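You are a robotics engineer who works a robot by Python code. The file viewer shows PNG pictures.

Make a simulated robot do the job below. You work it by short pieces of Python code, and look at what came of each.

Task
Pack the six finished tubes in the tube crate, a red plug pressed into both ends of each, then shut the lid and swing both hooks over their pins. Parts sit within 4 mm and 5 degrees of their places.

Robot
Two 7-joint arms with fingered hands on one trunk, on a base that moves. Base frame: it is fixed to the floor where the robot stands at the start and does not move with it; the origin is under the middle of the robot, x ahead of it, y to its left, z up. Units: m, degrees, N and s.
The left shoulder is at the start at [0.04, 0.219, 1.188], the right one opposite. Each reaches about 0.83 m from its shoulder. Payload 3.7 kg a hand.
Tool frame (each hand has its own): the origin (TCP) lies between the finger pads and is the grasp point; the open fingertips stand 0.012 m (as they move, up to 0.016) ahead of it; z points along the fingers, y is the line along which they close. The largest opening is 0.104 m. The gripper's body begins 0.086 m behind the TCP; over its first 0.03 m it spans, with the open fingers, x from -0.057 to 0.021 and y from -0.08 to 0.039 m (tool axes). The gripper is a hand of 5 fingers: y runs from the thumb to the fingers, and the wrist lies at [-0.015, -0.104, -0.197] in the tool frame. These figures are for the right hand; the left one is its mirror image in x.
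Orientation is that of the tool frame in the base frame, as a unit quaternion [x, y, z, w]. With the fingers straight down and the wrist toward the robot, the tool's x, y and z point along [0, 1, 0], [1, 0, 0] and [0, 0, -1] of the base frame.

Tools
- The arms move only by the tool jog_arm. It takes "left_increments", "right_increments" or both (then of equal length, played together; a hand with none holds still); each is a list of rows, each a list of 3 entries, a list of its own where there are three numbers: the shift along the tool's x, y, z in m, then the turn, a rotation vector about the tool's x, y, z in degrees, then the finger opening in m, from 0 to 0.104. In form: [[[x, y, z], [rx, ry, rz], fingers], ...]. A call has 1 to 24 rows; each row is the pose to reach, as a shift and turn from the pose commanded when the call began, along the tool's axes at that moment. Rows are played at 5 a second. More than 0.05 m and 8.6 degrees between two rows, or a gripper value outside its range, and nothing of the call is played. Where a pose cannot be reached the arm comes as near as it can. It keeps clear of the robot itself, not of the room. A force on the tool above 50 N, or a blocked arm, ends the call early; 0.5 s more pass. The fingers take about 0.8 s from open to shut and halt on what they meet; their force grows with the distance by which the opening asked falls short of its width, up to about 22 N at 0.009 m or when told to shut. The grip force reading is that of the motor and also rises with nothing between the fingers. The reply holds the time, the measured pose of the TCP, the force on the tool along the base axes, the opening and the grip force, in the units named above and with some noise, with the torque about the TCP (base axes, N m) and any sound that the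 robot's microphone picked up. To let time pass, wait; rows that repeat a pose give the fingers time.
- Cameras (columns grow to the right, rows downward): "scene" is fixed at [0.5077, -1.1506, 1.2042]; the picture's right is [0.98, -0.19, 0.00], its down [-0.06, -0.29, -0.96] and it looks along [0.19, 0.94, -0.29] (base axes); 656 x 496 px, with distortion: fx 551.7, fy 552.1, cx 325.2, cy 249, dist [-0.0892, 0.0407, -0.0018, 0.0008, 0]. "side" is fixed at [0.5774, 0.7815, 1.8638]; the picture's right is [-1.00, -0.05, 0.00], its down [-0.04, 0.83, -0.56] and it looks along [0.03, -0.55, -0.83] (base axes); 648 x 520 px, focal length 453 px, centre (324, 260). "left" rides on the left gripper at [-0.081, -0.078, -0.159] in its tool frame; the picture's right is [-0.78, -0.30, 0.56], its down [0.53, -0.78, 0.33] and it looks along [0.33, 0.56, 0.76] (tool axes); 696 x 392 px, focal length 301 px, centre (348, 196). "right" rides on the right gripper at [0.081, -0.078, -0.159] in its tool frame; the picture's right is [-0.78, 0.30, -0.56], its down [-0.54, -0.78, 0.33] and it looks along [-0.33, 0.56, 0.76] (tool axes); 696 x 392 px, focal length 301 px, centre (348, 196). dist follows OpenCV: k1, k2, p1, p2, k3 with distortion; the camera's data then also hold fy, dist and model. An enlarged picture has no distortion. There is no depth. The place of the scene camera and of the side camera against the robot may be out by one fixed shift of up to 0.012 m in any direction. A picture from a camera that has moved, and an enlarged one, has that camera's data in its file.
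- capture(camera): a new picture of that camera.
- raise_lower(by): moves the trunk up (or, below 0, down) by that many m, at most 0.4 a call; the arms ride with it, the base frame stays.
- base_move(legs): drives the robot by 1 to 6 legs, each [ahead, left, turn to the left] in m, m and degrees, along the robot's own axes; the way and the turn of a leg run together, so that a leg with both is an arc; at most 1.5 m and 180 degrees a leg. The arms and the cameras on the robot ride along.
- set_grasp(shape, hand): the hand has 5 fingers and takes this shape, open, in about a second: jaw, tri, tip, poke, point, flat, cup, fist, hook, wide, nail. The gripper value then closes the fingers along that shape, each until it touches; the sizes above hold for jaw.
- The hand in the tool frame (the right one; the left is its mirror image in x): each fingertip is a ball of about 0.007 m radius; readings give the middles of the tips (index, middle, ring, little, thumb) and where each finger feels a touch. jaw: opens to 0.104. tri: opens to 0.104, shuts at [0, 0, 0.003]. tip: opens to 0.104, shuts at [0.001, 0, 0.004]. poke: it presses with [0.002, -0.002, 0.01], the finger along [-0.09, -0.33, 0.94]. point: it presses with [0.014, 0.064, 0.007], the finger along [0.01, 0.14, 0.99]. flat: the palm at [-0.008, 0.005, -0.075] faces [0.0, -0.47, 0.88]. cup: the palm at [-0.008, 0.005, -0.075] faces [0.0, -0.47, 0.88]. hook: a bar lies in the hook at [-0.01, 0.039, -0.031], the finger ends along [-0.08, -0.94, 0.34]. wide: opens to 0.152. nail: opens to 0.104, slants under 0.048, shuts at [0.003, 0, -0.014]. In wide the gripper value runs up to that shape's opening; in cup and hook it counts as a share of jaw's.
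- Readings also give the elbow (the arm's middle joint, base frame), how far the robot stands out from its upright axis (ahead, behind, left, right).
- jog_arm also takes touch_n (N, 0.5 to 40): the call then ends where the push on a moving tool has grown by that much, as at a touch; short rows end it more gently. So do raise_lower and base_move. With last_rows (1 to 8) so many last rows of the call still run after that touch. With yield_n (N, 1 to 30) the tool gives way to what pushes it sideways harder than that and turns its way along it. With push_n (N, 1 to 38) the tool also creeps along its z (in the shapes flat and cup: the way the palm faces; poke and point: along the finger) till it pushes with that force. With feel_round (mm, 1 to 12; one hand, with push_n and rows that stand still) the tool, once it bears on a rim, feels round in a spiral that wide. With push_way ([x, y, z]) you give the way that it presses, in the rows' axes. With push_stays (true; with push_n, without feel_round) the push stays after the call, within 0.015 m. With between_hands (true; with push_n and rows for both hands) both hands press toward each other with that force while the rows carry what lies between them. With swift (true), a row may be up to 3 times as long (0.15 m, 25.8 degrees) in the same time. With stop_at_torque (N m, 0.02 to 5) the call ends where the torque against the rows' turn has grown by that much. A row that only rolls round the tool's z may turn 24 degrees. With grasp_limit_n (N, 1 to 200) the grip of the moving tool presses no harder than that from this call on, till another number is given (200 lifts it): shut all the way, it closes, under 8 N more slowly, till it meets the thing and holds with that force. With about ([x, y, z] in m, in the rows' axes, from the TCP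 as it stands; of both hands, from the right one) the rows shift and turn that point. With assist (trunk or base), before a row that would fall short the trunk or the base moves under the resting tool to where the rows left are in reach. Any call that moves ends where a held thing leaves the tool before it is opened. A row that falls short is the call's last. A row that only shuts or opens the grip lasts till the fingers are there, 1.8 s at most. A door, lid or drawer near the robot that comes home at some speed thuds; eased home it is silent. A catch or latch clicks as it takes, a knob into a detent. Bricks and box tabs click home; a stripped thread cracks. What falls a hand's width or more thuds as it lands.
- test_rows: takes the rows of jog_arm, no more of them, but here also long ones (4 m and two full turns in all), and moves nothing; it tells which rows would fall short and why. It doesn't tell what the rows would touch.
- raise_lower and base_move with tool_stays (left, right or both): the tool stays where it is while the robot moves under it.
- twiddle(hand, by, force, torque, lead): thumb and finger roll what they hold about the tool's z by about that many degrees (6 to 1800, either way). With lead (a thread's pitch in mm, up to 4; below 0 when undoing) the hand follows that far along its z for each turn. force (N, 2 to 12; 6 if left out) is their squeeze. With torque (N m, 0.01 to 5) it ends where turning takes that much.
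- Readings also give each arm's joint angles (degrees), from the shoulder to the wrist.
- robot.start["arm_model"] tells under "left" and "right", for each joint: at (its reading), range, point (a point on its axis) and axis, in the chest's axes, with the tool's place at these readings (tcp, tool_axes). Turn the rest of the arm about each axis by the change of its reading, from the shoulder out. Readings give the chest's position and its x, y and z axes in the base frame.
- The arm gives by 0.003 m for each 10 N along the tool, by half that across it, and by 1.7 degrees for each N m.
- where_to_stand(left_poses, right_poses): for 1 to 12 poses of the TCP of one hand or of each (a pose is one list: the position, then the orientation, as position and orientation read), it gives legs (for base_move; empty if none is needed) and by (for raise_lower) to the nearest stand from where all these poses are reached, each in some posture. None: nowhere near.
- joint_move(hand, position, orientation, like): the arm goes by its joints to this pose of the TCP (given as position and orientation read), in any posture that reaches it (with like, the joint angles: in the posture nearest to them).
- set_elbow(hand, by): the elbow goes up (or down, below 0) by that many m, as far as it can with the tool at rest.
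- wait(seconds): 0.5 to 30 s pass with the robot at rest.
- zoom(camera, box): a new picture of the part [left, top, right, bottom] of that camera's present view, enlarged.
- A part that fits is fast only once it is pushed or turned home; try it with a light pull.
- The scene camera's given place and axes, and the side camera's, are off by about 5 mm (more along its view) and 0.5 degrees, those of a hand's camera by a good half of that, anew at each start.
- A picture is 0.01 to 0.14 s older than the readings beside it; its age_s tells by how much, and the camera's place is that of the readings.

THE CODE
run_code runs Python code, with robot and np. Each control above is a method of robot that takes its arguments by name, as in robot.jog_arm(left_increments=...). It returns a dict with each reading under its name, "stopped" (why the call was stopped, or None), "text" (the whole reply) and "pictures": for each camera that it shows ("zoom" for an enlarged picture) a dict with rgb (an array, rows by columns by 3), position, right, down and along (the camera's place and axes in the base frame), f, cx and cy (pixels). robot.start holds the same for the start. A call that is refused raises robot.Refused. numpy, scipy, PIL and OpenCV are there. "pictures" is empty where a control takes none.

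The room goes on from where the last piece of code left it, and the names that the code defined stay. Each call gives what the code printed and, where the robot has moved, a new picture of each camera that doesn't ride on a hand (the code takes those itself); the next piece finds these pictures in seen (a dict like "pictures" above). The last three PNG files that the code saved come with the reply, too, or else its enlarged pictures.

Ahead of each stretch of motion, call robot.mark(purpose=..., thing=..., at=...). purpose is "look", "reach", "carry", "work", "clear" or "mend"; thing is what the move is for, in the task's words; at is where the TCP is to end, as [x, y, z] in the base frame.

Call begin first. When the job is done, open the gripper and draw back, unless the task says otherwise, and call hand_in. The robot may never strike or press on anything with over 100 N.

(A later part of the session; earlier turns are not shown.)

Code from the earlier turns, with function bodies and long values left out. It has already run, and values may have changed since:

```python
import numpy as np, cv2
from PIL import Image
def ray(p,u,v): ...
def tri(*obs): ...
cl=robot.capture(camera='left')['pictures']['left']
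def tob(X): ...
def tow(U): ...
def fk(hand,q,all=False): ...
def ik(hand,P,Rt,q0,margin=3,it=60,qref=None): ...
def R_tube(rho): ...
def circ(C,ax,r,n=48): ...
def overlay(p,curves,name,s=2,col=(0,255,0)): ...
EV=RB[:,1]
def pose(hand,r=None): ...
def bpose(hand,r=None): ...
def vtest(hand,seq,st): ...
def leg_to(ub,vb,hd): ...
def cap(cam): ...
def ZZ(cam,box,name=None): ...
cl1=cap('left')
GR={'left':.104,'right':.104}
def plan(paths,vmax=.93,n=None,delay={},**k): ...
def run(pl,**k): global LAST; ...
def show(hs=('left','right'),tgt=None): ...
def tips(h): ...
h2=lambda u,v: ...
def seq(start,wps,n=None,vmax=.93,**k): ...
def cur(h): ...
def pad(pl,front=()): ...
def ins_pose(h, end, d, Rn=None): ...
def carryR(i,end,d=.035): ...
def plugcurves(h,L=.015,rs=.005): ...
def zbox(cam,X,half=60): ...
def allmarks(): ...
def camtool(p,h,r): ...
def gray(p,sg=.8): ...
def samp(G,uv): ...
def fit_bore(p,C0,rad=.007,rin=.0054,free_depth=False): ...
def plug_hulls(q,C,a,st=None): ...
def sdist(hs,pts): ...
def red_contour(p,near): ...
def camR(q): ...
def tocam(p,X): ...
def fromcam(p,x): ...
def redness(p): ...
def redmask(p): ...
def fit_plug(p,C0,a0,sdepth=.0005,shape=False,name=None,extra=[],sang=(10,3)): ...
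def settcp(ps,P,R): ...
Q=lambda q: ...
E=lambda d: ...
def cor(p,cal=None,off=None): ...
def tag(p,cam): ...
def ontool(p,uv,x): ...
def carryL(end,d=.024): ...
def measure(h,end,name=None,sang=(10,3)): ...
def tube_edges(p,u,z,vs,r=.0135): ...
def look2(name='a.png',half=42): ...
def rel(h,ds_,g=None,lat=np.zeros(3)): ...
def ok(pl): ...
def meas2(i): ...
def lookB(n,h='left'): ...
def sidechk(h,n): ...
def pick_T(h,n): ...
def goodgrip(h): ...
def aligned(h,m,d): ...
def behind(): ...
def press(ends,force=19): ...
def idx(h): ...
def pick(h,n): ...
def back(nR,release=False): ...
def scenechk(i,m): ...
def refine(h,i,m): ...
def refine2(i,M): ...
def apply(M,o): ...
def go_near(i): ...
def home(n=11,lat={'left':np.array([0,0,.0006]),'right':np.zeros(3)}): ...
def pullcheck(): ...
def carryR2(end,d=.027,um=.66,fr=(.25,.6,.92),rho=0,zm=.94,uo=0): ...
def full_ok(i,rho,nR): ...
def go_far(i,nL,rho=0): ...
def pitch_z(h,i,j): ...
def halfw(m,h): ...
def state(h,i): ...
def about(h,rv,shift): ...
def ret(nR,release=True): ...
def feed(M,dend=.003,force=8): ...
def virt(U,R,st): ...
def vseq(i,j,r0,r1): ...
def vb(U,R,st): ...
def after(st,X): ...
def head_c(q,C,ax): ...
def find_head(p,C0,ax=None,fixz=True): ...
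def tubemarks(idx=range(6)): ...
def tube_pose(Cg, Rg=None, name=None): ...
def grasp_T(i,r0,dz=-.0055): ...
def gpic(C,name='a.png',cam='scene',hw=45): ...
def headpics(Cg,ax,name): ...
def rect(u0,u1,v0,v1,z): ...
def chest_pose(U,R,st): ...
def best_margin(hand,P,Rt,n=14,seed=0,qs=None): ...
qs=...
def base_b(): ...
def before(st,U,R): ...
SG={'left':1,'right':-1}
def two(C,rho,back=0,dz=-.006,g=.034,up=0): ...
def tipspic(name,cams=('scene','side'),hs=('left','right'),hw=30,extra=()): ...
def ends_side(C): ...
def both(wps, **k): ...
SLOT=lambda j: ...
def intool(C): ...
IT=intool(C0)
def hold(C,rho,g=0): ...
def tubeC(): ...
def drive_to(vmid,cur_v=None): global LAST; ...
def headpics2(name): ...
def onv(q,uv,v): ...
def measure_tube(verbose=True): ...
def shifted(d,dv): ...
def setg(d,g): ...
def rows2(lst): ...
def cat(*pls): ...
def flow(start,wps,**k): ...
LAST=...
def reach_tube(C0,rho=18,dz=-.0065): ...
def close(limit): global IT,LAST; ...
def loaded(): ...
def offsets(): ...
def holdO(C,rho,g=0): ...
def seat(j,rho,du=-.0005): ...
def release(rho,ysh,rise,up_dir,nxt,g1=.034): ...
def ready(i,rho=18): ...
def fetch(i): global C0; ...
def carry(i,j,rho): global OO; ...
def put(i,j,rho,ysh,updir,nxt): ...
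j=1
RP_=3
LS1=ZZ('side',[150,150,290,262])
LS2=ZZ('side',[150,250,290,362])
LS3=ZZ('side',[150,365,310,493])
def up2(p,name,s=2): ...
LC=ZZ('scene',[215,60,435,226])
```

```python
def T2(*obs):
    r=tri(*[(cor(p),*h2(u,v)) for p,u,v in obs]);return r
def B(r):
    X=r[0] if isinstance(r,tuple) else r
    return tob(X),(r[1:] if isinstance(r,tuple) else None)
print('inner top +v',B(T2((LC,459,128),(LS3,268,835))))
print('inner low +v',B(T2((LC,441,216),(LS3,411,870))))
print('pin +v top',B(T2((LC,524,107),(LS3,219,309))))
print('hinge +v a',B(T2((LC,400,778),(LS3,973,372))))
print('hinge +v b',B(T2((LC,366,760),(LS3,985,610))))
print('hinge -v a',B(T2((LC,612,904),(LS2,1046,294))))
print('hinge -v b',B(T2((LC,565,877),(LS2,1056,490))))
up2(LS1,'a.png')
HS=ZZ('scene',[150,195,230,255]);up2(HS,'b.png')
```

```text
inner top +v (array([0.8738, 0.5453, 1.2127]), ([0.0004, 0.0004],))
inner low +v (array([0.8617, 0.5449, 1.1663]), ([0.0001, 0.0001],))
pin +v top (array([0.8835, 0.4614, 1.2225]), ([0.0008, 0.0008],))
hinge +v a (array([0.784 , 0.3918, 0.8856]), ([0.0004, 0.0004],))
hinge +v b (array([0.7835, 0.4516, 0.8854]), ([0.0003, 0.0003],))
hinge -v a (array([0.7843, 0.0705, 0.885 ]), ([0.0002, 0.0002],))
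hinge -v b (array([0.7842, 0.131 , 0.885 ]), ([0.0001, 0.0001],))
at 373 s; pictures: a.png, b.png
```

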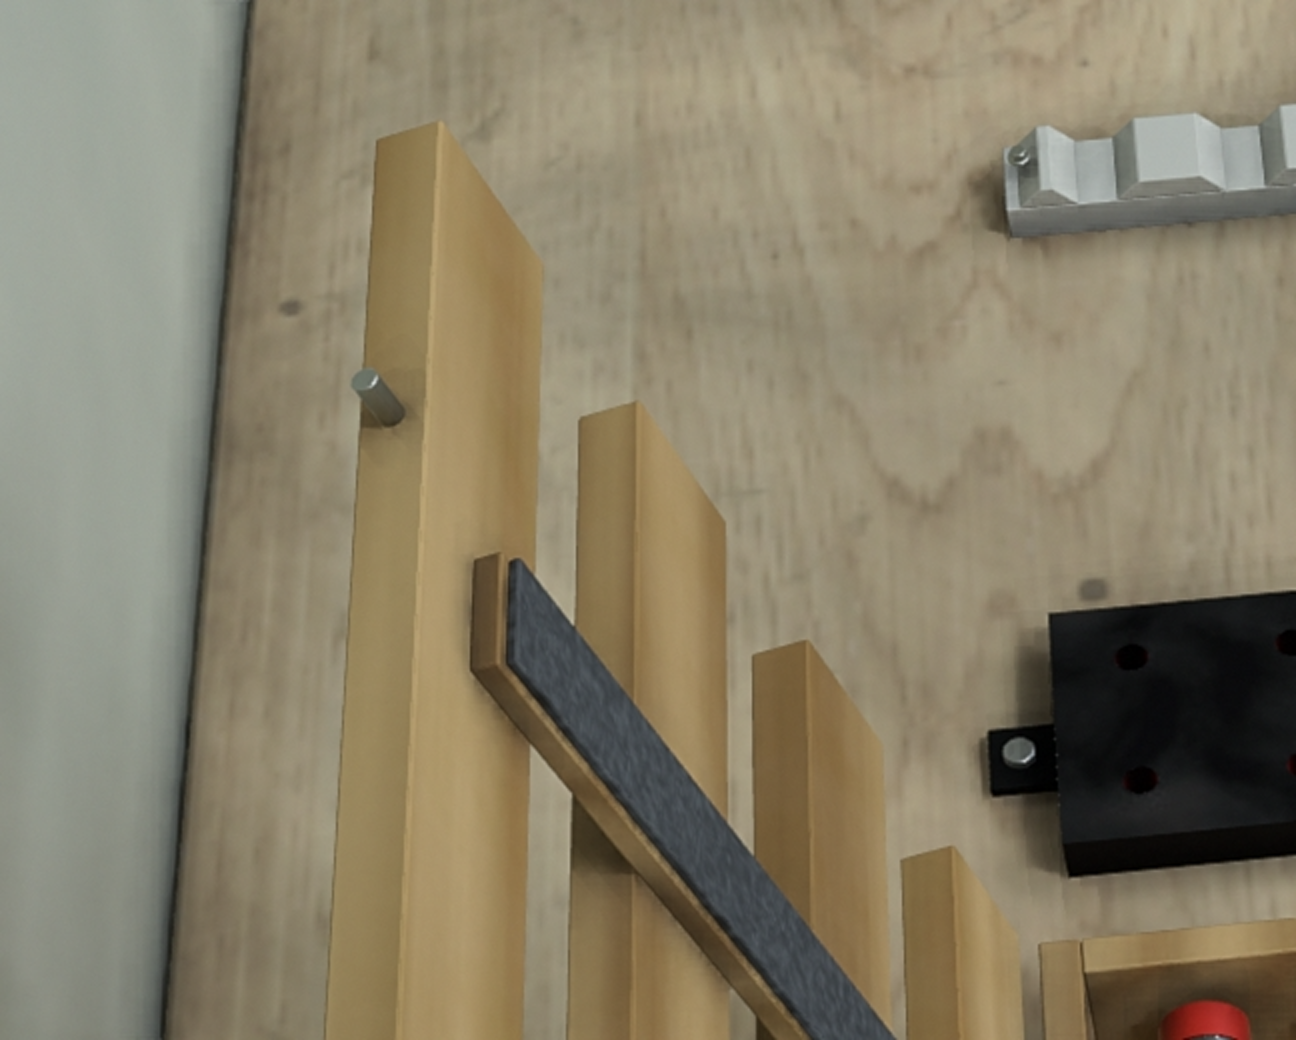

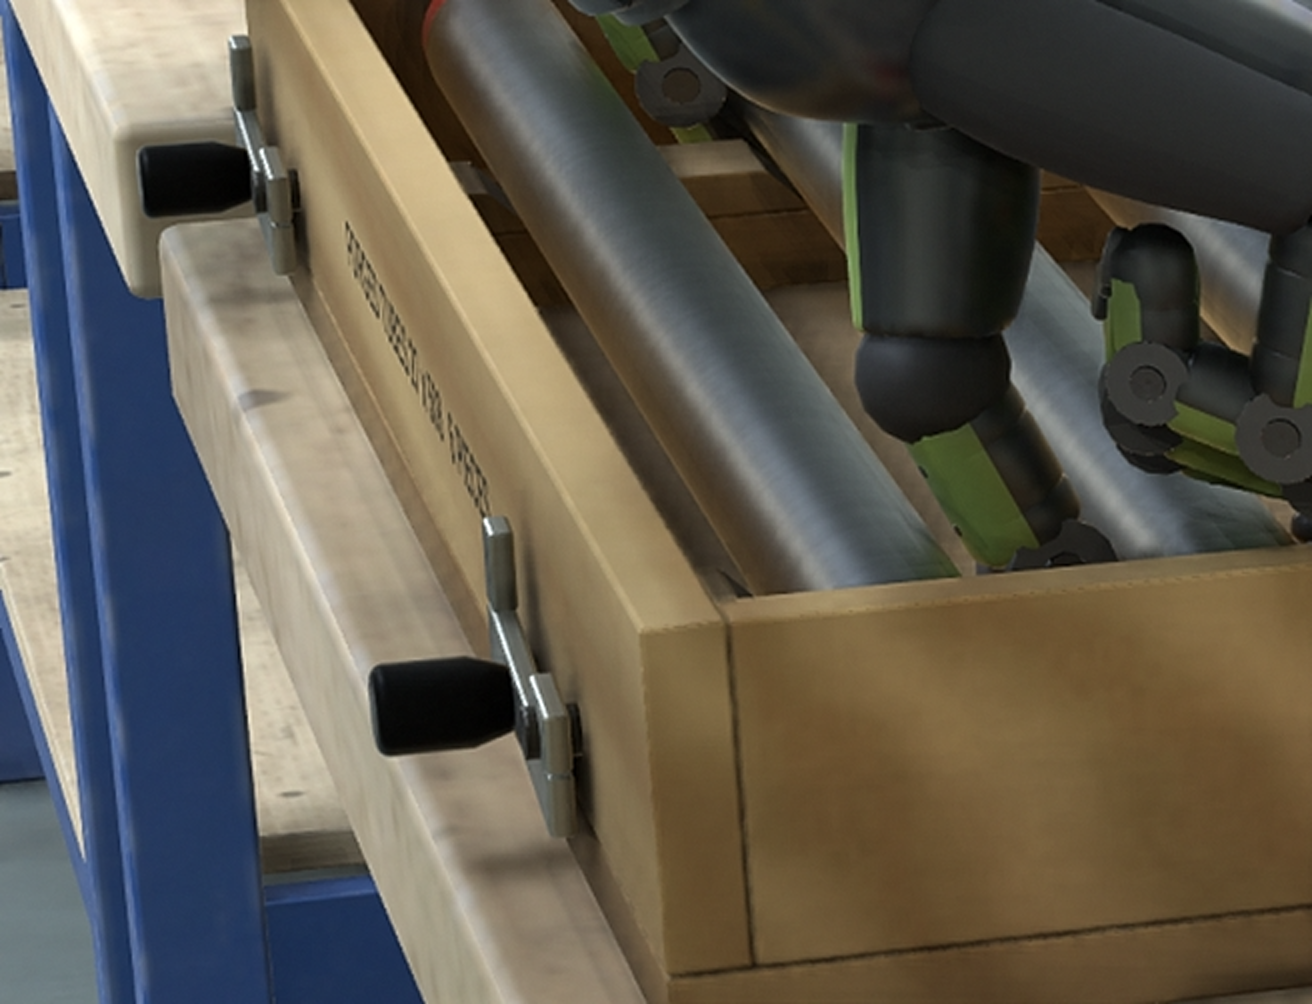

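```python
print('inner top -v',B(T2((LC,903,116),(LS1,441,122))))
print('outer top -v',B(T2((LC,936,125),(LS1,377,141))))
print('inner low -v',B(T2((LC,873,245),(LS1,543,265))))
print('pin -v top',B(T2((LC,838,93),(LS1,364,380))))
for k in ('cl','cl1','cl2'):
    p=globals().get(k)
    if p is not None: print(k,p['rgb'].shape,p.get('stand'),tob(cor(p)['position']),p['f'])
up2(cl,'a.png');up2(cl1,'b.png')
```

```text
inner top -v (array([ 0.8744, -0.0233,  1.2116]), ([0.0, 0.0],))
outer top -v (array([ 0.8889, -0.0227,  1.2082]), ([0.0, 0.0],))
inner low -v (array([ 0.862 , -0.0251,  1.1635]), ([0.0007, 0.0007],))
pin -v top (array([0.8843, 0.0607, 1.222 ]), ([0.0005, 0.0005],))
cl (392, 696, 3) 0 [0.4054 0.0485 1.2106] 300.8
cl1 (392, 696, 3) None [ 0.4695 -0.1433  1.1543] 300.8
cl2 (392, 696, 3) None [0.4854 0.0061 1.0427] 300.8
at 373 s; pictures: a.png, b.png
```

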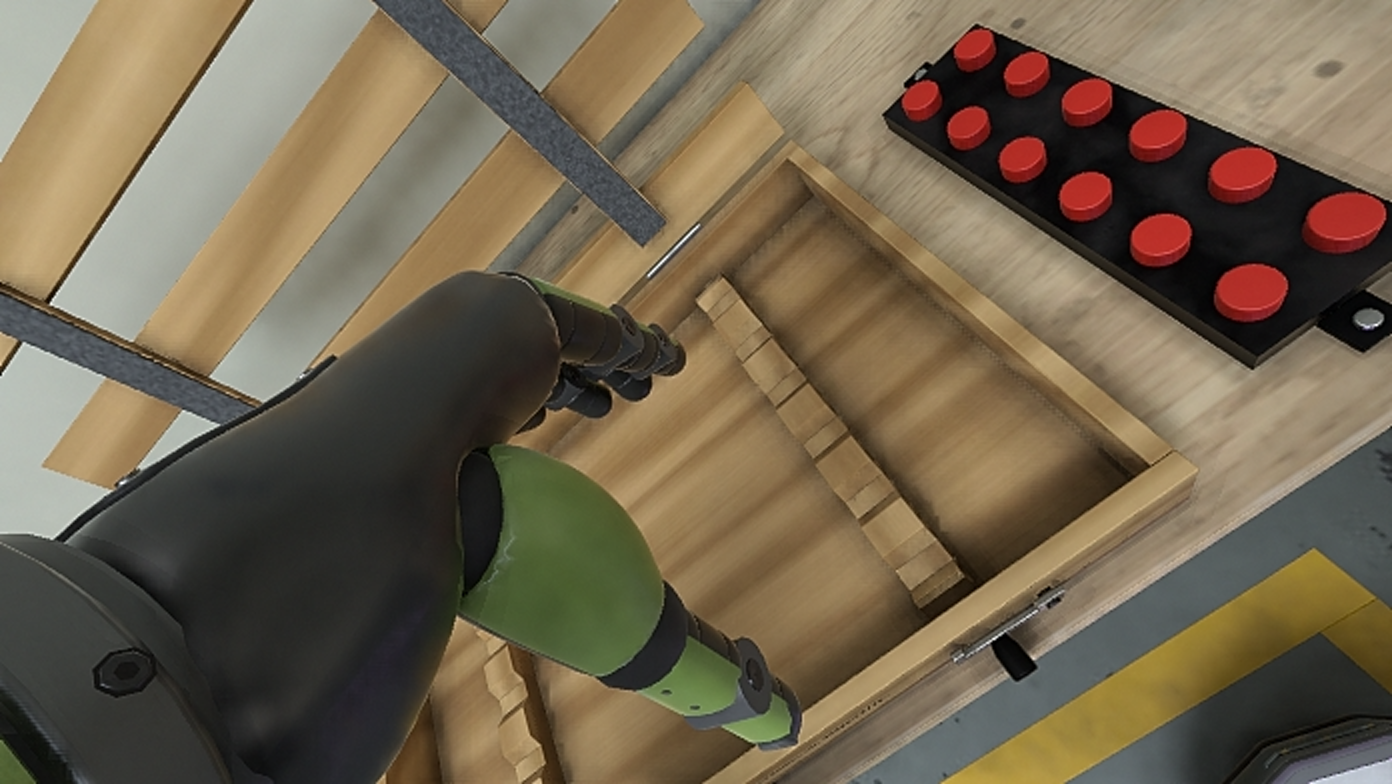

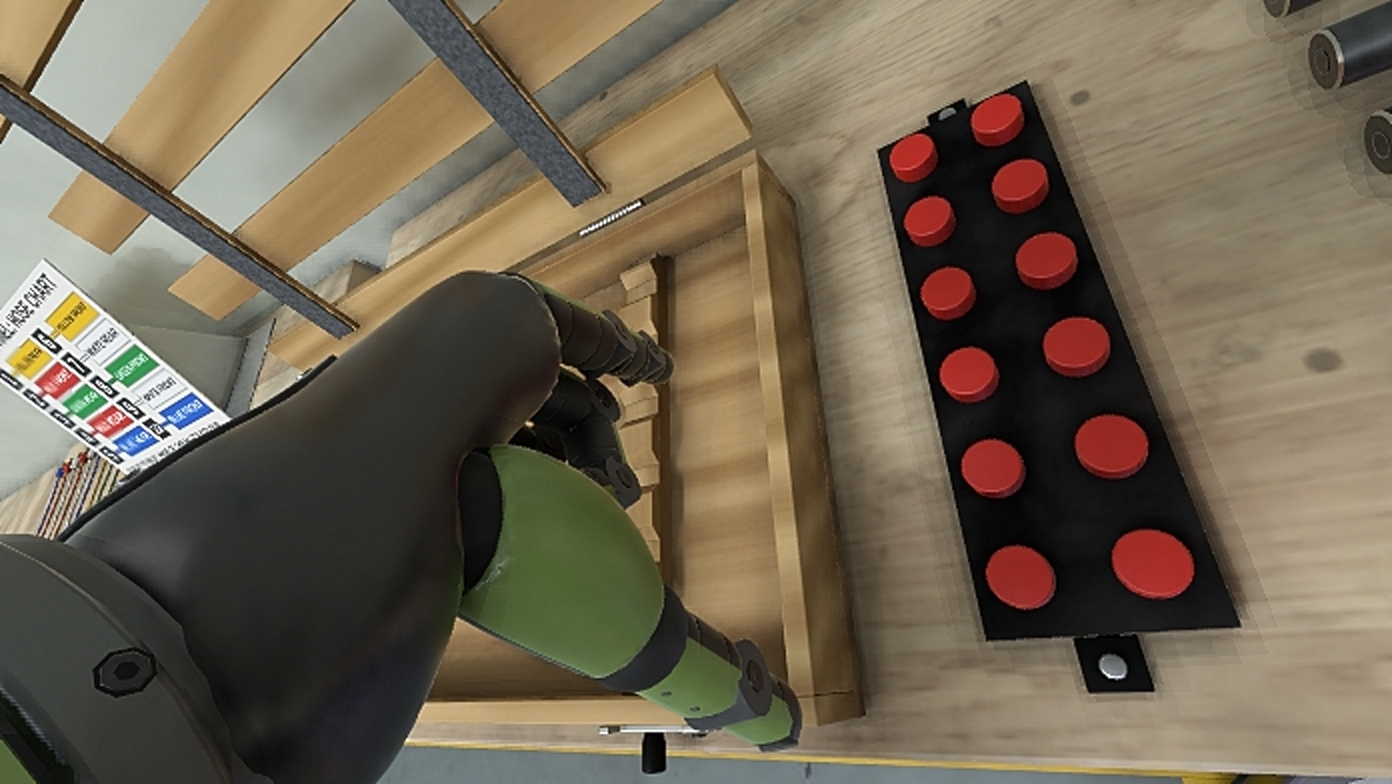

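```python
for a,b_ in [((721,832),(953,846)),((698,946),(1020,935)),((781,600),(807,640)),((841,361),(637,402))]:
    print(B(T2((LC,*a),(LS1,*b_))))
HG=np.array([.784,.8853]);TH0=105.5
def LP(th,r,n,v):
    t=np.radians(th);return np.array([HG[0]-r*np.cos(t)+n*np.sin(t),v,HG[1]+r*np.sin(t)+n*np.cos(t)])
def lidc(X,th=TH0):
    t=np.radians(th);d=np.array([X[0],X[2]])-HG;return np.array([d@[-np.cos(t),np.sin(t)],d@[np.sin(t),np.cos(t)],X[1]])
def on_r(p,uv,r):
    o,d=ray(cor(p),*h2(*uv));o=tob(o);d=tob(d);a=lidc(o)[0];b=lidc(o+d)[0];return lidc(o+d*(r-a)/(b-a))
for uv in [(220,260),(197,610),(318,185),(292,654),(192,260),(246,260),(166,610),(224,610)]: print(uv,on_r(LS2,uv,.314))
print(fk('left',LAST['left_joint angles'],True)[2].round(3))
def lid_A(th,phi,v=.495,r=.319):
    return LP(th,r,.005,v),R_tube(90-th+phi)
for st in [(.037,.2295,0,1.135),(.037,.2295,0,1.23),(.08,.2295,0,1.2),(.12,.2295,0,1.135),(.12,.2295,0,1.22)]:
    print(st)
    for nm,h,(U_,R_) in [('A105/30','left',lid_A(TH0,30)),('A105/20','left',lid_A(TH0,20)),('A60/-5','left',lid_A(60,-5)),('A50/-15','left',lid_A(50,-15)),('B55/-10','right',(LP(55,.314,.048,.26),R_tube(-10))),('B55/10','right',(LP(55,.314,.048,.26),R_tube(10))),('B0/0','right',(LP(0,.314,.048,.26),R_tube(0))),('B0/20','right',(LP(0,.314,.048,.26),R_tube(20)))]:
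        o=best_margin(h,*chest_pose(U_,R_,st),qs=qs)
        print('  ',nm,[(round(a),list(map(int,b))) for a,b,c in o[:2]])
```

```text
(array([ 0.7992, -0.0217,  0.9333]), ([0.0008, 0.0008],))
(array([ 0.7873, -0.0234,  0.8867]), ([0.0002, 0.0002],))
(array([ 0.8245, -0.0223,  1.0261]), ([0.0004, 0.0004],))
(array([ 0.8497, -0.0224,  1.1191]), ([0.0003, 0.0003],))
(220, 260) [0.314  0.0507 0.221 ]
(197, 610) [0.314  0.0502 0.2963]
(318, 185) [0.314  0.0306 0.2096]
(292, 654) [0.314  0.0303 0.3101]
(192, 260) [0.314  0.0568 0.2193]
(246, 260) [0.314  0.0451 0.2226]
(166, 610) [0.314  0.0565 0.2947]
(224, 610) [0.314  0.0446 0.2977]
[[ 0.038  0.15   0.001]
 [ 0.038  0.219  0.001]
 [ 0.092  0.297  0.009]
 [ 0.234  0.468  0.021]
 [ 0.293  0.404 -0.019]
 [ 0.381  0.245 -0.101]
 [ 0.417  0.245 -0.143]]
(0.037, 0.2295, 0, 1.135)
   A105/30 []
   A105/20 []
   A60/-5 [(42, [97, 55, -68, 102, 55, -73, 46]), (42, [118, 57, -96, 102, 62, -61, 54])]
   A50/-15 [(29, [72, 54, -39, 115, 47, -85, 43]), (29, [76, 57, -45, 115, 49, -82, 46])]
   B55/-10 [(12, [114, -11, -81, 24, 81, -91, 35]), (11, [112, -12, -73, 24, 72, -93, 35])]
   B55/10 [(28, [113, 5, -86, 66, 68, -82, 61]), (27, [107, 4, -75, 66, 58, -88, 58])]
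   B0/0 [(27, [97, 14, -98, 112, 57, -88, 101]), (16, [84, 14, -86, 112, 49, -99, 93])]
   B0/20 [(19, [100, 9, -109, 122, 38, -96, 118]), (9, [83, 12, -95, 122, 26, -106, 103])]
(0.037, 0.2295, 0, 1.23)
   A105/30 []
   A105/20 []
   A60/-5 [(35, [69, 54, -49, 109, 41, -72, 46]), (35, [66, 53, -45, 109, 40, -73, 44])]
   A50/-15 [(23, [45, 48, -24, 121, 33, -81, 38]), (23, [61, 61, -48, 121, 38, -72, 53])]
   B55/-10 [(22, [105, -1, -86, 48, 78, -85, 50]), (21, [101, -2, -76, 48, 68, -90, 48])]
   B55/10 [(32, [106, 9, -92, 76, 62, -77, 71]), (30, [98, 8, -79, 76, 51, -85, 66])]
   B0/0 [(33, [88, 12, -108, 109, 46, -82, 107]), (23, [74, 14, -94, 109, 37, -92, 96])]
   B0/20 [(23, [22, 3, -58, 115, -27, -92, 52]), (22, [90, 5, -120, 115, 26, -93, 125])]
(0.08, 0.2295, 0, 1.2)
   A105/30 []
   A105/20 []
   A60/-5 [(27, [67, 56, -40, 117, 44, -81, 45]), (27, [90, 64, -71, 117, 49, -70, 56])]
   A50/-15 [(15, [58, 63, -37, 129, 43, -80, 52]), (15, [50, 56, -26, 129, 40, -85, 45])]
   B55/-10 [(24, [108, 4, -83, 61, 79, -91, 57]), (19, [103, 3, -74, 61, 70, -96, 56])]
   B55/10 [(31, [110, 11, -89, 85, 64, -84, 75]), (23, [101, 10, -77, 85, 54, -92, 70])]
   B0/0 [(25, [91, 11, -105, 118, 49, -90, 112]), (15, [77, 13, -92, 118, 40, -100, 101])]
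   B0/20 [(13, [92, 3, -117, 124, 31, -102, 129]), (13, [22, 2, -62, 124, -30, -102, 51])]
(0.12, 0.2295, 0, 1.135)
   A105/30 [(12, [108, 12, -67, 14, 67, -63, 1]), (12, [107, 11, -52, 14, 53, -64, 0])]
   A105/20 []
   A60/-5 [(24, [80, 58, -42, 120, 54, -89, 47]), (24, [122, 67, -94, 120, 63, -70, 58])]
   A50/-15 [(12, [66, 61, -29, 132, 53, -93, 49]), (12, [59, 52, -17, 132, 48, -102, 42])]
   B55/-10 [(16, [114, 4, -79, 64, 83, -99, 59]), (11, [109, 3, -70, 64, 74, -104, 58])]
   B55/10 [(24, [116, 11, -83, 87, 69, -91, 74]), (16, [108, 10, -73, 87, 60, -99, 71])]
   B0/0 [(17, [96, 10, -96, 126, 59, -98, 115]), (5, [83, 10, -85, 126, 50, -110, 106])]
   B0/20 [(4, [98, 1, -107, 133, 42, -111, 130]), (1, [94, 2, -105, 133, 39, -114, 127])]
(0.12, 0.2295, 0, 1.22)
   A105/30 [(39, [88, 19, -38, 41, 37, -68, 9]), (39, [97, 25, -71, 41, 63, -60, 17])]
   A105/20 []
   A60/-5 [(17, [61, 62, -38, 127, 44, -81, 50]), (17, [66, 64, -44, 127, 45, -78, 53])]
   A50/-15 [(6, [38, 57, -16, 138, 39, -88, 46]), (6, [45, 65, -26, 138, 41, -82, 53])]
   B55/-10 [(23, [107, 8, -84, 76, 79, -92, 67]), (16, [100, 7, -74, 76, 70, -99, 65])]
   B55/10 [(28, [109, 13, -90, 96, 63, -87, 83]), (19, [99, 12, -78, 96, 54, -96, 78])]
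   B0/0 [(21, [88, 8, -108, 123, 46, -94, 120]), (10, [73, 12, -95, 123, 36, -105, 107])]
   B0/20 [(14, [14, 3, -66, 127, -38, -101, 51]), (7, [89, -2, -120, 127, 30, -108, 135])]
at 373 s; pictures: none, as the robot has not moved
```

```python
TH0=105.0
def lid_A(th,phi,v=.497,r=.320): return LP(th,r,.0103,v),R_tube(90-th+phi)
def lid_B(th,rho,v=.255): 
    R=R_tube(rho);return LP(th,.314,.0505,v)-R@np.array([0,0,-.003]),R
qs2=[np.array(x,float) for x in [(100,40,-90,90,60,-70,60),(70,30,-60,90,40,-70,50),(90,10,-100,110,50,-90,100),(50,30,-50,90,10,-70,60)]]
keys=[('A105','left',lid_A(TH0,28)),('A55','left',lid_A(55,-10)),('B55','right',lid_B(55,0)),('B25','right',lid_B(25,5)),('B0','right',lid_B(0,10))]
for st in [(.10,.30,-15,1.135),(.12,.30,-15,1.135),(.10,.34,-20,1.135),(.12,.34,-10,1.135),(.08,.34,-25,1.135),(.12,.30,-5,1.22),(.10,.30,-15,1.2)]:
    out=[]
    for nm,h,(U_,R_) in keys:
        o=best_margin(h,*chest_pose(U_,R_,st),qs=qs2)
        out.append((nm,[round(a) for a,b,c in o],int(o[0][1][3]) if o else None))
    print(st,out)
```

```text
(0.1, 0.3, -15, 1.135) [('A105', [41, 41, 38, 35], 43), ('A55', [11, 11, 11, 7], 133), ('B55', [22, 22, 16, 10], 63), ('B25', [27, 25, 4, 1], 112), ('B0', [16, 16, 6, 1], 128)]
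(0.12, 0.3, -15, 1.135) [('A105', [45, 44, 34, 31], 53), ('A55', [8, 8, 8, 4], 136), ('B55', [25, 25, 13, 6], 70), ('B25', [25, 23, 1, 1], 116), ('B0', [12, 12, 2, 0], 132)]
(0.1, 0.34, -20, 1.135) [('A105', [44, 44, 34, 30], 51), ('A55', [8, 8, 8, 0], 136), ('B55', [21, 21, 17, 12], 61), ('B25', [31, 30, 9, 0], 112), ('B0', [15, 15, 12, 6], 129)]
(0.12, 0.34, -10, 1.135) [('A105', [41, 41, 38, 35], 43), ('A55', [12, 12, 8, 0], 132), ('B55', [27, 26, 10, 2], 79), ('B25', [21, 21, 0, 0], 123), ('B0', [4, 4, 2, 0], 140)]
(0.08, 0.34, -25, 1.135) [('A105', [44, 43, 34, 31], 50), ('A55', [9, 9, 9, 2], 135), ('B55', [10, 10, 7, 3], 45), ('B25', [32, 32, 15, 5], 103), ('B0', [22, 22, 18, 12], 122)]
(0.12, 0.3, -5, 1.22) [('A105', [47, 47, 45, 42], 49), ('A55', [7, 7, 7, 7], 137), ('B55', [29, 29, 11, 2], 91), ('B25', [17, 17, 1, 0], 127), ('B0', [10, 10, 6, 6], 134)]
(0.1, 0.3, -15, 1.2) [('A105', [52, 51, 41, 37], 54), ('A55', [5, 5, 5, 5], 139), ('B55', [25, 25, 18, 11], 73), ('B25', [28, 28, 8, 0], 115), ('B0', [18, 18, 13, 10], 126)]
at 373 s; pictures: none, as the robot has not moved
```

```python
ST4=(.10,.30,-15)
preL=(np.array([.775,.497,1.245]),R_tube(16));preR=(np.array([.565,.235,1.265]),R_tube(22))
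N={'left':(*before(ST4,*preL),.052),'right':(*before(ST4,*preR),.026)};print({h:N[h][0] for h in N})
H0={h:(bpose(h)[0],bpose(h)[1],0) for h in SG}
lst=[setg(H0,.014)]
for s in (.25,.5,.75,1): lst.append(setg(shifted(H0,np.array([0,0,.011*s])),.014+.0175*s))
lst.append(shifted(lst[-1],[0,0,.010]))
pl=cat(rows2(lst),flow(lst[-1],[shifted(lst[-1],[0,0,.035]),N],e0=(.45,.7)))
ok(pl)
for h in SG:
    q=np.array(LAST[h+'_joint angles']);b=base_b()
    for U_,R_,g in pl[h]:
        q,e=ik(h,*chest_pose(U_,R_,(*b,1.135)),q)
    print(h,q.round(),e,fk(h,q,True)[2][3])
for nm,h,sq in [('A','left',[preL,lid_A(TH0,28,r=.357),lid_A(TH0,28,r=.321)]+[lid_A(t,28-43*(TH0-t)/50,r=.321) for t in (95,85,75,65,55)]),('B','right',[preR,(lid_B(55,-2)[0]+[0,0,.05],R_tube(0))]+[lid_B(t,-2+12*(55-t)/55) for t in (55,45,35,25,15,7,0)])]:
    print(nm,[l for l in vtest(h,sq,(*ST4,1.135))['text'].split('\n') if 'fingertips' not in l])
```

```text
{'left': array([0.6345, 0.6003, 1.245 ]), 'right': array([0.5024, 0.2916, 1.265 ])}
19 ['every row is in reach']
left [ 134.   49. -109.   76.   80.  -71.   41.] 1.8779006830817165e-06 [0.2009 0.4455 0.1525]
right [ 107.    6.  -54.   96.   52. -104.   59.] 9.414205289034355e-07 [ 0.3374 -0.2386  0.1045]
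A ['every row is in reach']
B ['every row is in reach']
at 373 s; pictures: scene, side
```

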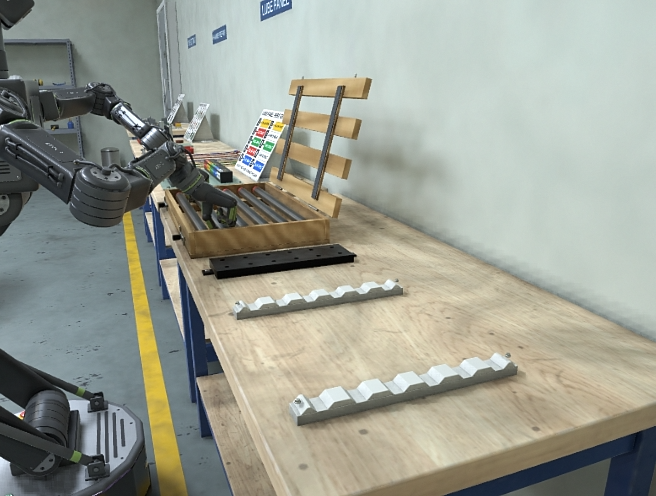

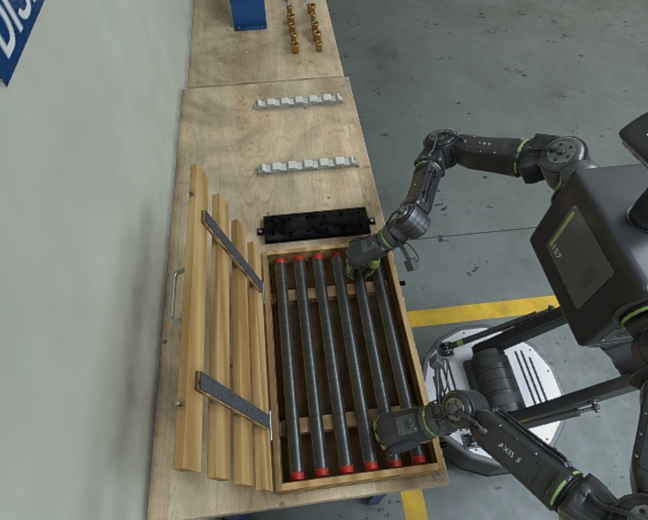

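```python
robot.mark(purpose='clear',thing='sixth finished tube',at=list(map(float,tow(N['left'][0]))))
run(pl);show(tgt=pl)
ims=[]
for s in (-1,1):
    X=tow([.6135,.2616+s*.225,.86]);p=ZZ('side',zbox('side',X,72))
    overlay(p,[circ(tow(SLOT(j)+[0,s*t,0]),EV,.013) for j in range(6) for t in (.254,.266)],'a.png' if s<0 else 'b.png',s=2)
for j in range(6):
    try: print(j,ends_side(SLOT(j)))
    except Exception as e: print(j,e)
```

```text
t 377.7 stopped: None {}
left [0.6356 0.601  1.2442] F [ 0.4 -0.3  0.4] gap 0.0513 0.1 q [ 135.   51. -109.   78.   79.  -72.   42.] elb [0.24 0.68 1.29]
   err mm [ 1.1  0.7 -0.8] deg [-0.11  0.15  0.  ]
right [0.5027 0.2908 1.262 ] F [-0.6  0.   0.3] gap 0.0251 0.0 q [117.  12. -67.  98.  64. -95.  67.] elb [ 0.36 -0.04  1.29]
   err mm [ 0.2 -0.8 -3. ] deg [-0.31  0.08  0.18]
0 too many indices for array: array is 1-dimensional, but 2 were indexed
1 [(array([0.637 , 0.5216, 0.8595]), np.float64(1.04)), (array([ 0.5371, -0.0048,  0.8595]), np.float64(0.52))]
2 [(array([0.637 , 0.5215, 0.8595]), np.float64(1.05)), (array([ 0.5876, -0.0071,  0.8595]), np.float64(0.51))]
3 [(array([0.6371, 0.5215, 0.8595]), np.float64(1.04)), (array([ 0.6387, -0.0059,  0.8595]), np.float64(0.52))]
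4 [(array([0.688 , 0.521 , 0.8595]), np.float64(1.04)), (array([ 0.6883, -0.0068,  0.8595]), np.float64(0.51))]
5 [(array([0.738 , 0.5222, 0.8595]), np.float64(1.07)), (array([ 0.7383, -0.0053,  0.8595]), np.float64(0.51))]
at 378 s; pictures: scene, side, a.png, b.png
```

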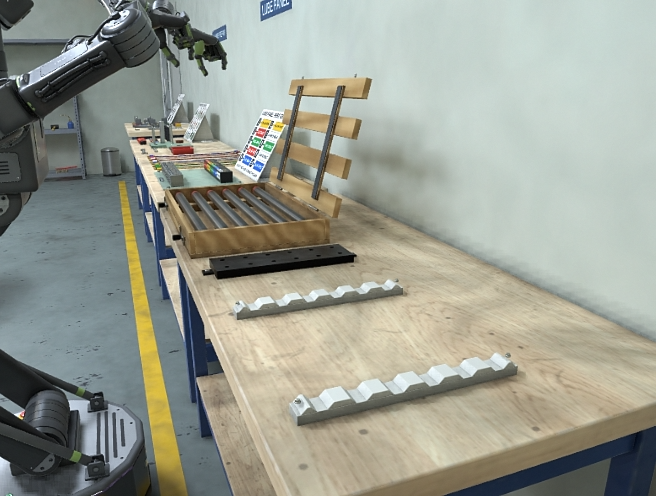

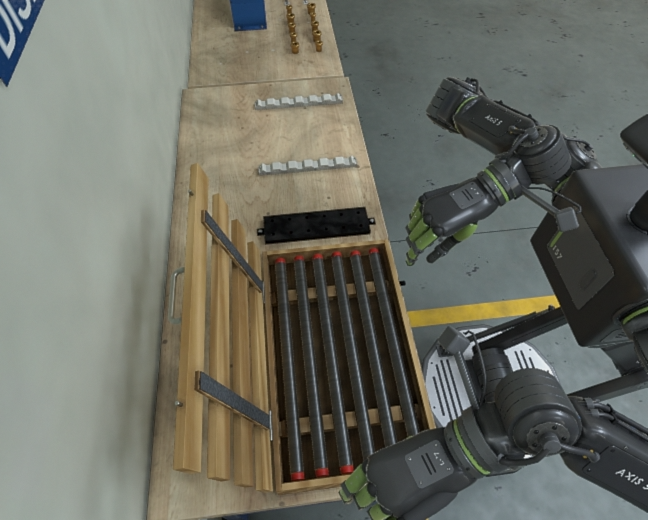

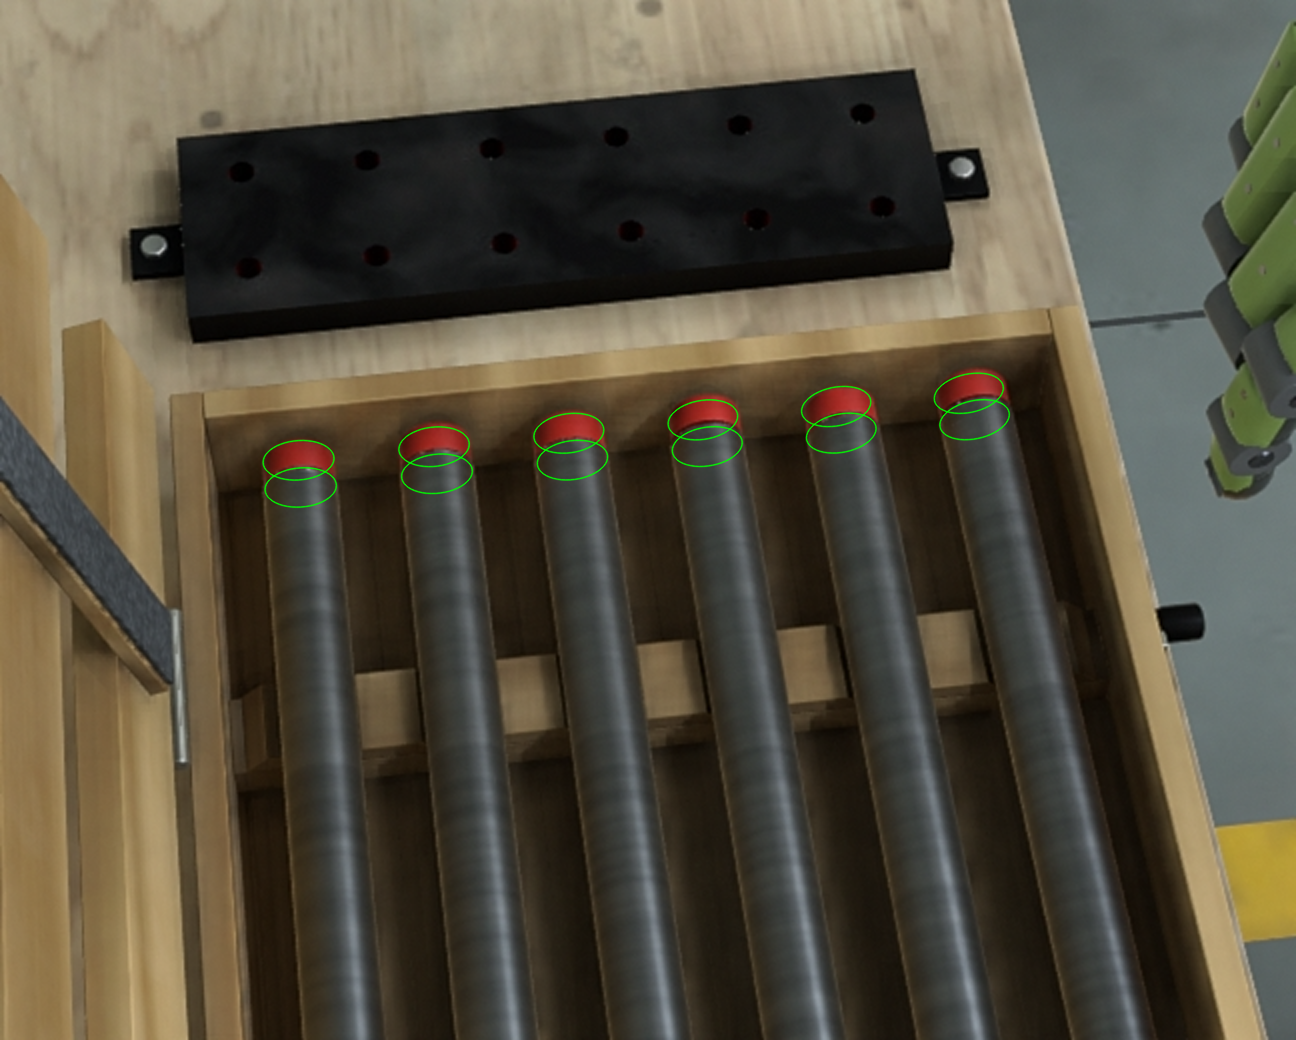

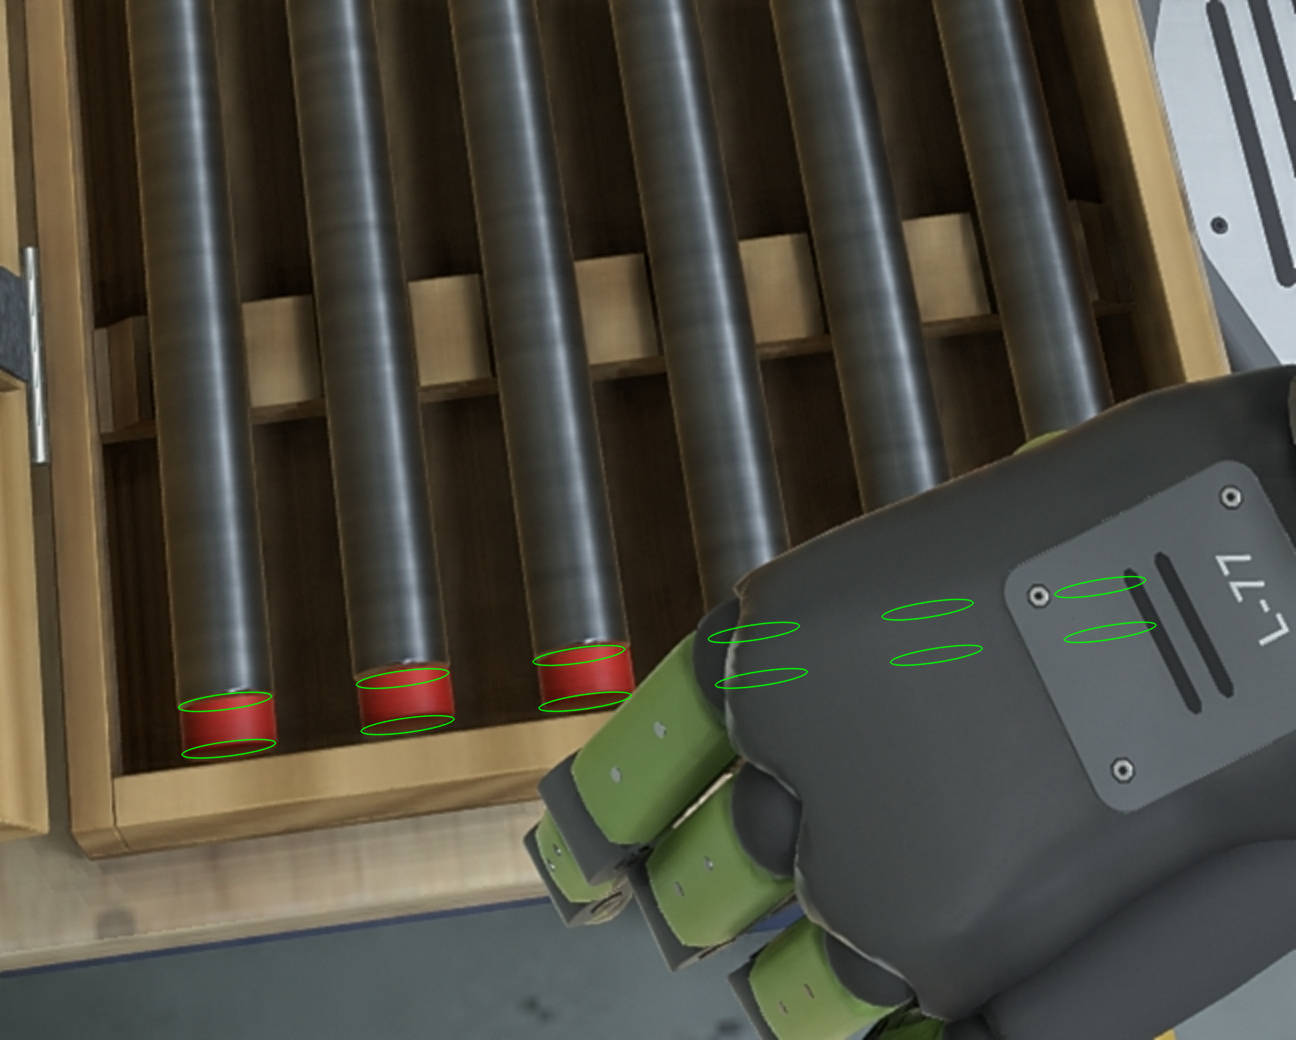

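```python
GA=lid_A(TH0,28,r=.321)
robot.mark(purpose='reach',thing='lid of the tube crate',at=list(map(float,tow(GA[0]))))
LAST=robot.base_move(legs=[leg_to(*ST4)]);show();print(base_b())
PA=lid_A(TH0,28,r=.360)
pl=plan({'left':[(*PA,.052)]},vmax=.7)
if ok(pl):
    run(pl);show(('left',),pl)
    def slat(th,v): return np.array([tow(LP(th,r,n,v)) for r,n in [(.289,.0028),(.339,.0028),(.339,.0178),(.289,.0178)]])
    tipspic('a.png',hs=('left',),hw=36,extra=[slat(TH0,.497)])
    p=cap('left');overlay(p,[slat(TH0,.497),slat(TH0,.545)]+tips('left'),'b.png',s=2)
    print([lidc(tob(t)) for t in tips('left')])
```

```text
t 379.6 stopped: None {}
left [0.7768 0.4978 1.2445] F [-0.8  0.6  0. ] gap 0.0513 0.0 q [ 135.   50. -109.   78.   79.  -72.   42.] elb [0.41 0.68 1.29]
right [0.566  0.2357 1.2609] F [-0.3 -0.5 -1. ] gap 0.0251 0.0 q [117.  12. -67.  98.  64. -95.  67.] elb [ 0.34 -0.04  1.29]
[  0.1042   0.2963 -15.25  ]
6 ['every row is in reach']
t 381.7 stopped: None {}
left [0.8889 0.4983 1.229 ] F [ 0.1 -0.3  0.2] gap 0.0513 0.1 q [ 120.   29. -102.   30.   88.  -66.   16.] elb [0.48 0.56 1.28]
   err mm [ 1.8  1.3 -1.4] deg [ 0.22  0.27 -0.11]
[array([0.3721, 0.0393, 0.4979]), array([ 0.3411, -0.0194,  0.4996])]
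at 382 s; pictures: scene, side, a.png, b.png
```

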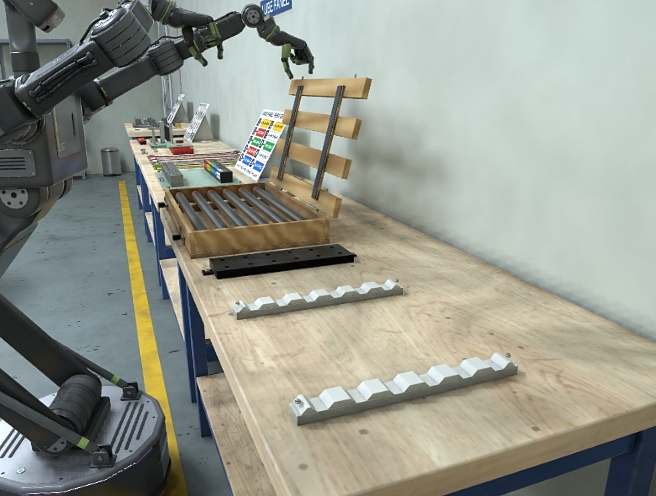

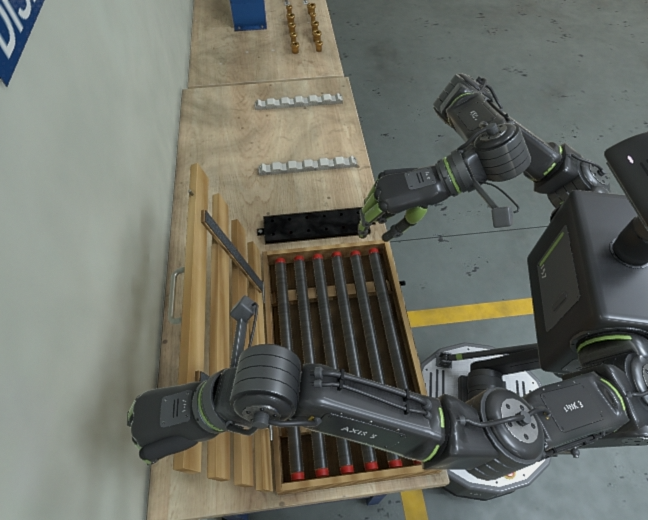

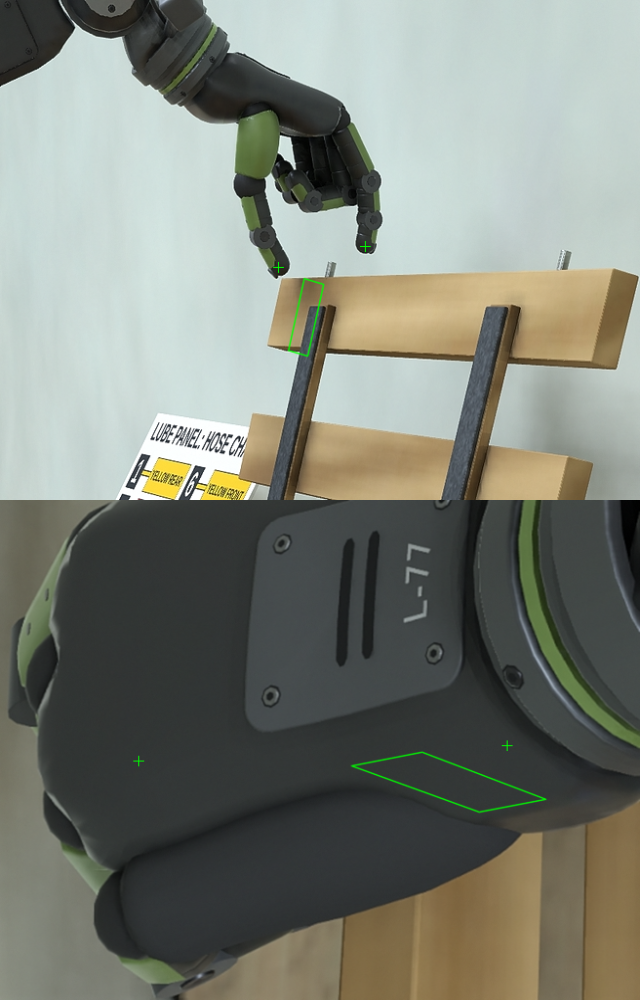

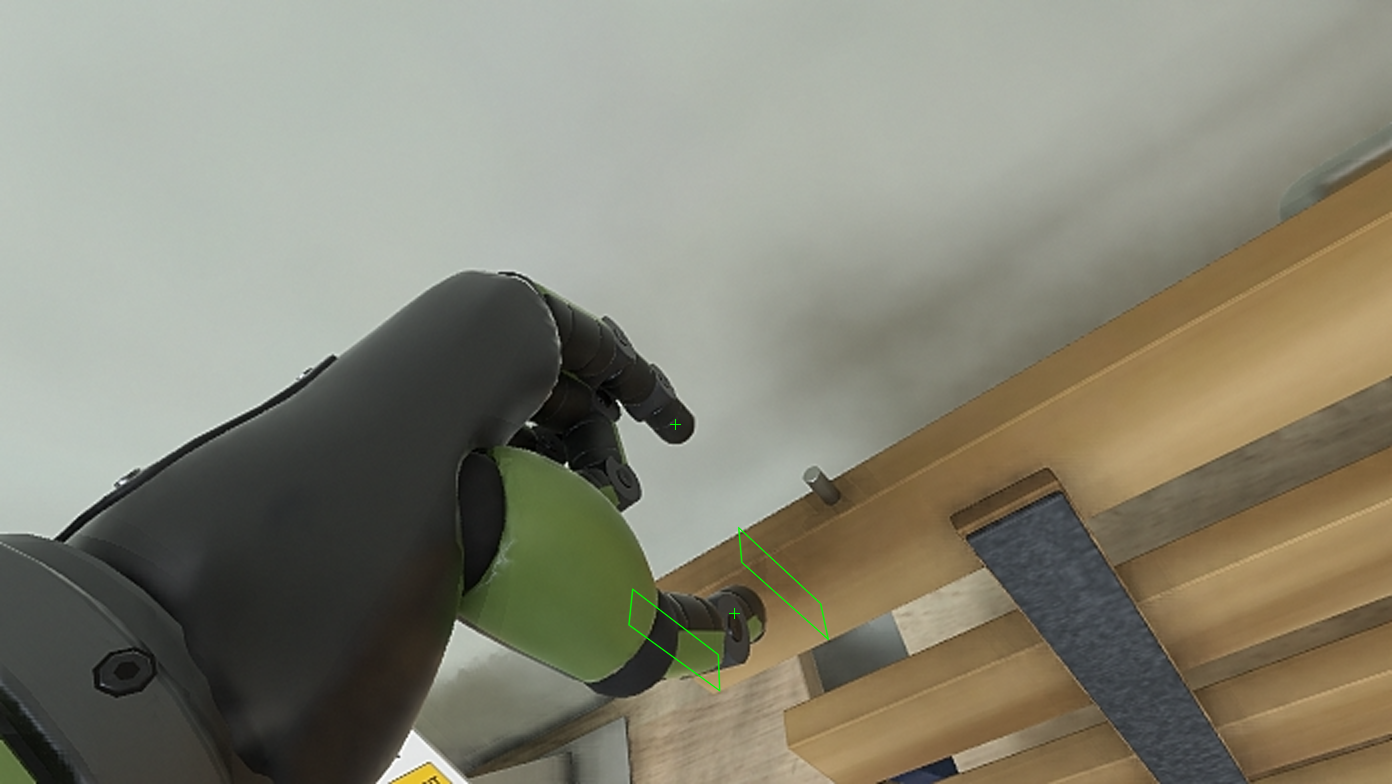

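```python
GA=(LP(TH0,.321,.0095,.497),R_tube(13))
pl=plan({'left':[(*GA,.038)]},n=5)
run(pl);show(('left',),pl)
LAST=robot.jog_arm(left_increments=[[[0,0,0],[0,0,0],0.0]],grasp_limit_n=9);GR['left']=0
show(('left',));print([lidc(tob(t)) for t in tips('left')],lidc(bpose('left')[0]))
p=ZZ('scene',zbox('scene',pose('left')[0],36));overlay(p,tips('left')+[slat(TH0,.497)],'a.png',s=1)
p=cap('left');overlay(p,[slat(TH0,.497)]+tips('left'),'b.png',s=2)
```

```text
t 383.2 stopped: None {}
left [0.8771 0.496  1.1931] F [ 0.5 -1.2  0.6] gap 0.0374 0.2 q [ 121.   38. -107.   50.   84.  -62.   28.] elb [0.46 0.61 1.27]
   err mm [ 0.8 -1.   0.2] deg [-0.09 -0.44 -0.06]
t 384.7 stopped: None {'left_touch': [[-0.0013, 0.011, 0.0008], None, None, None, [-0.0001, -0.0097, 0.0053]]}
left [0.8772 0.4961 1.1929] F [ 0.2  0.1 -1.2] gap 0.0167 9.4 q [ 121.   38. -107.   50.   85.  -62.   28.] elb [0.47 0.61 1.27]
[array([0.3251, 0.023 , 0.496 ]), array([ 0.3111, -0.004 ,  0.4947])] [0.3213 0.0076 0.4961]
at 385 s; pictures: scene, side, a.png, b.png
```

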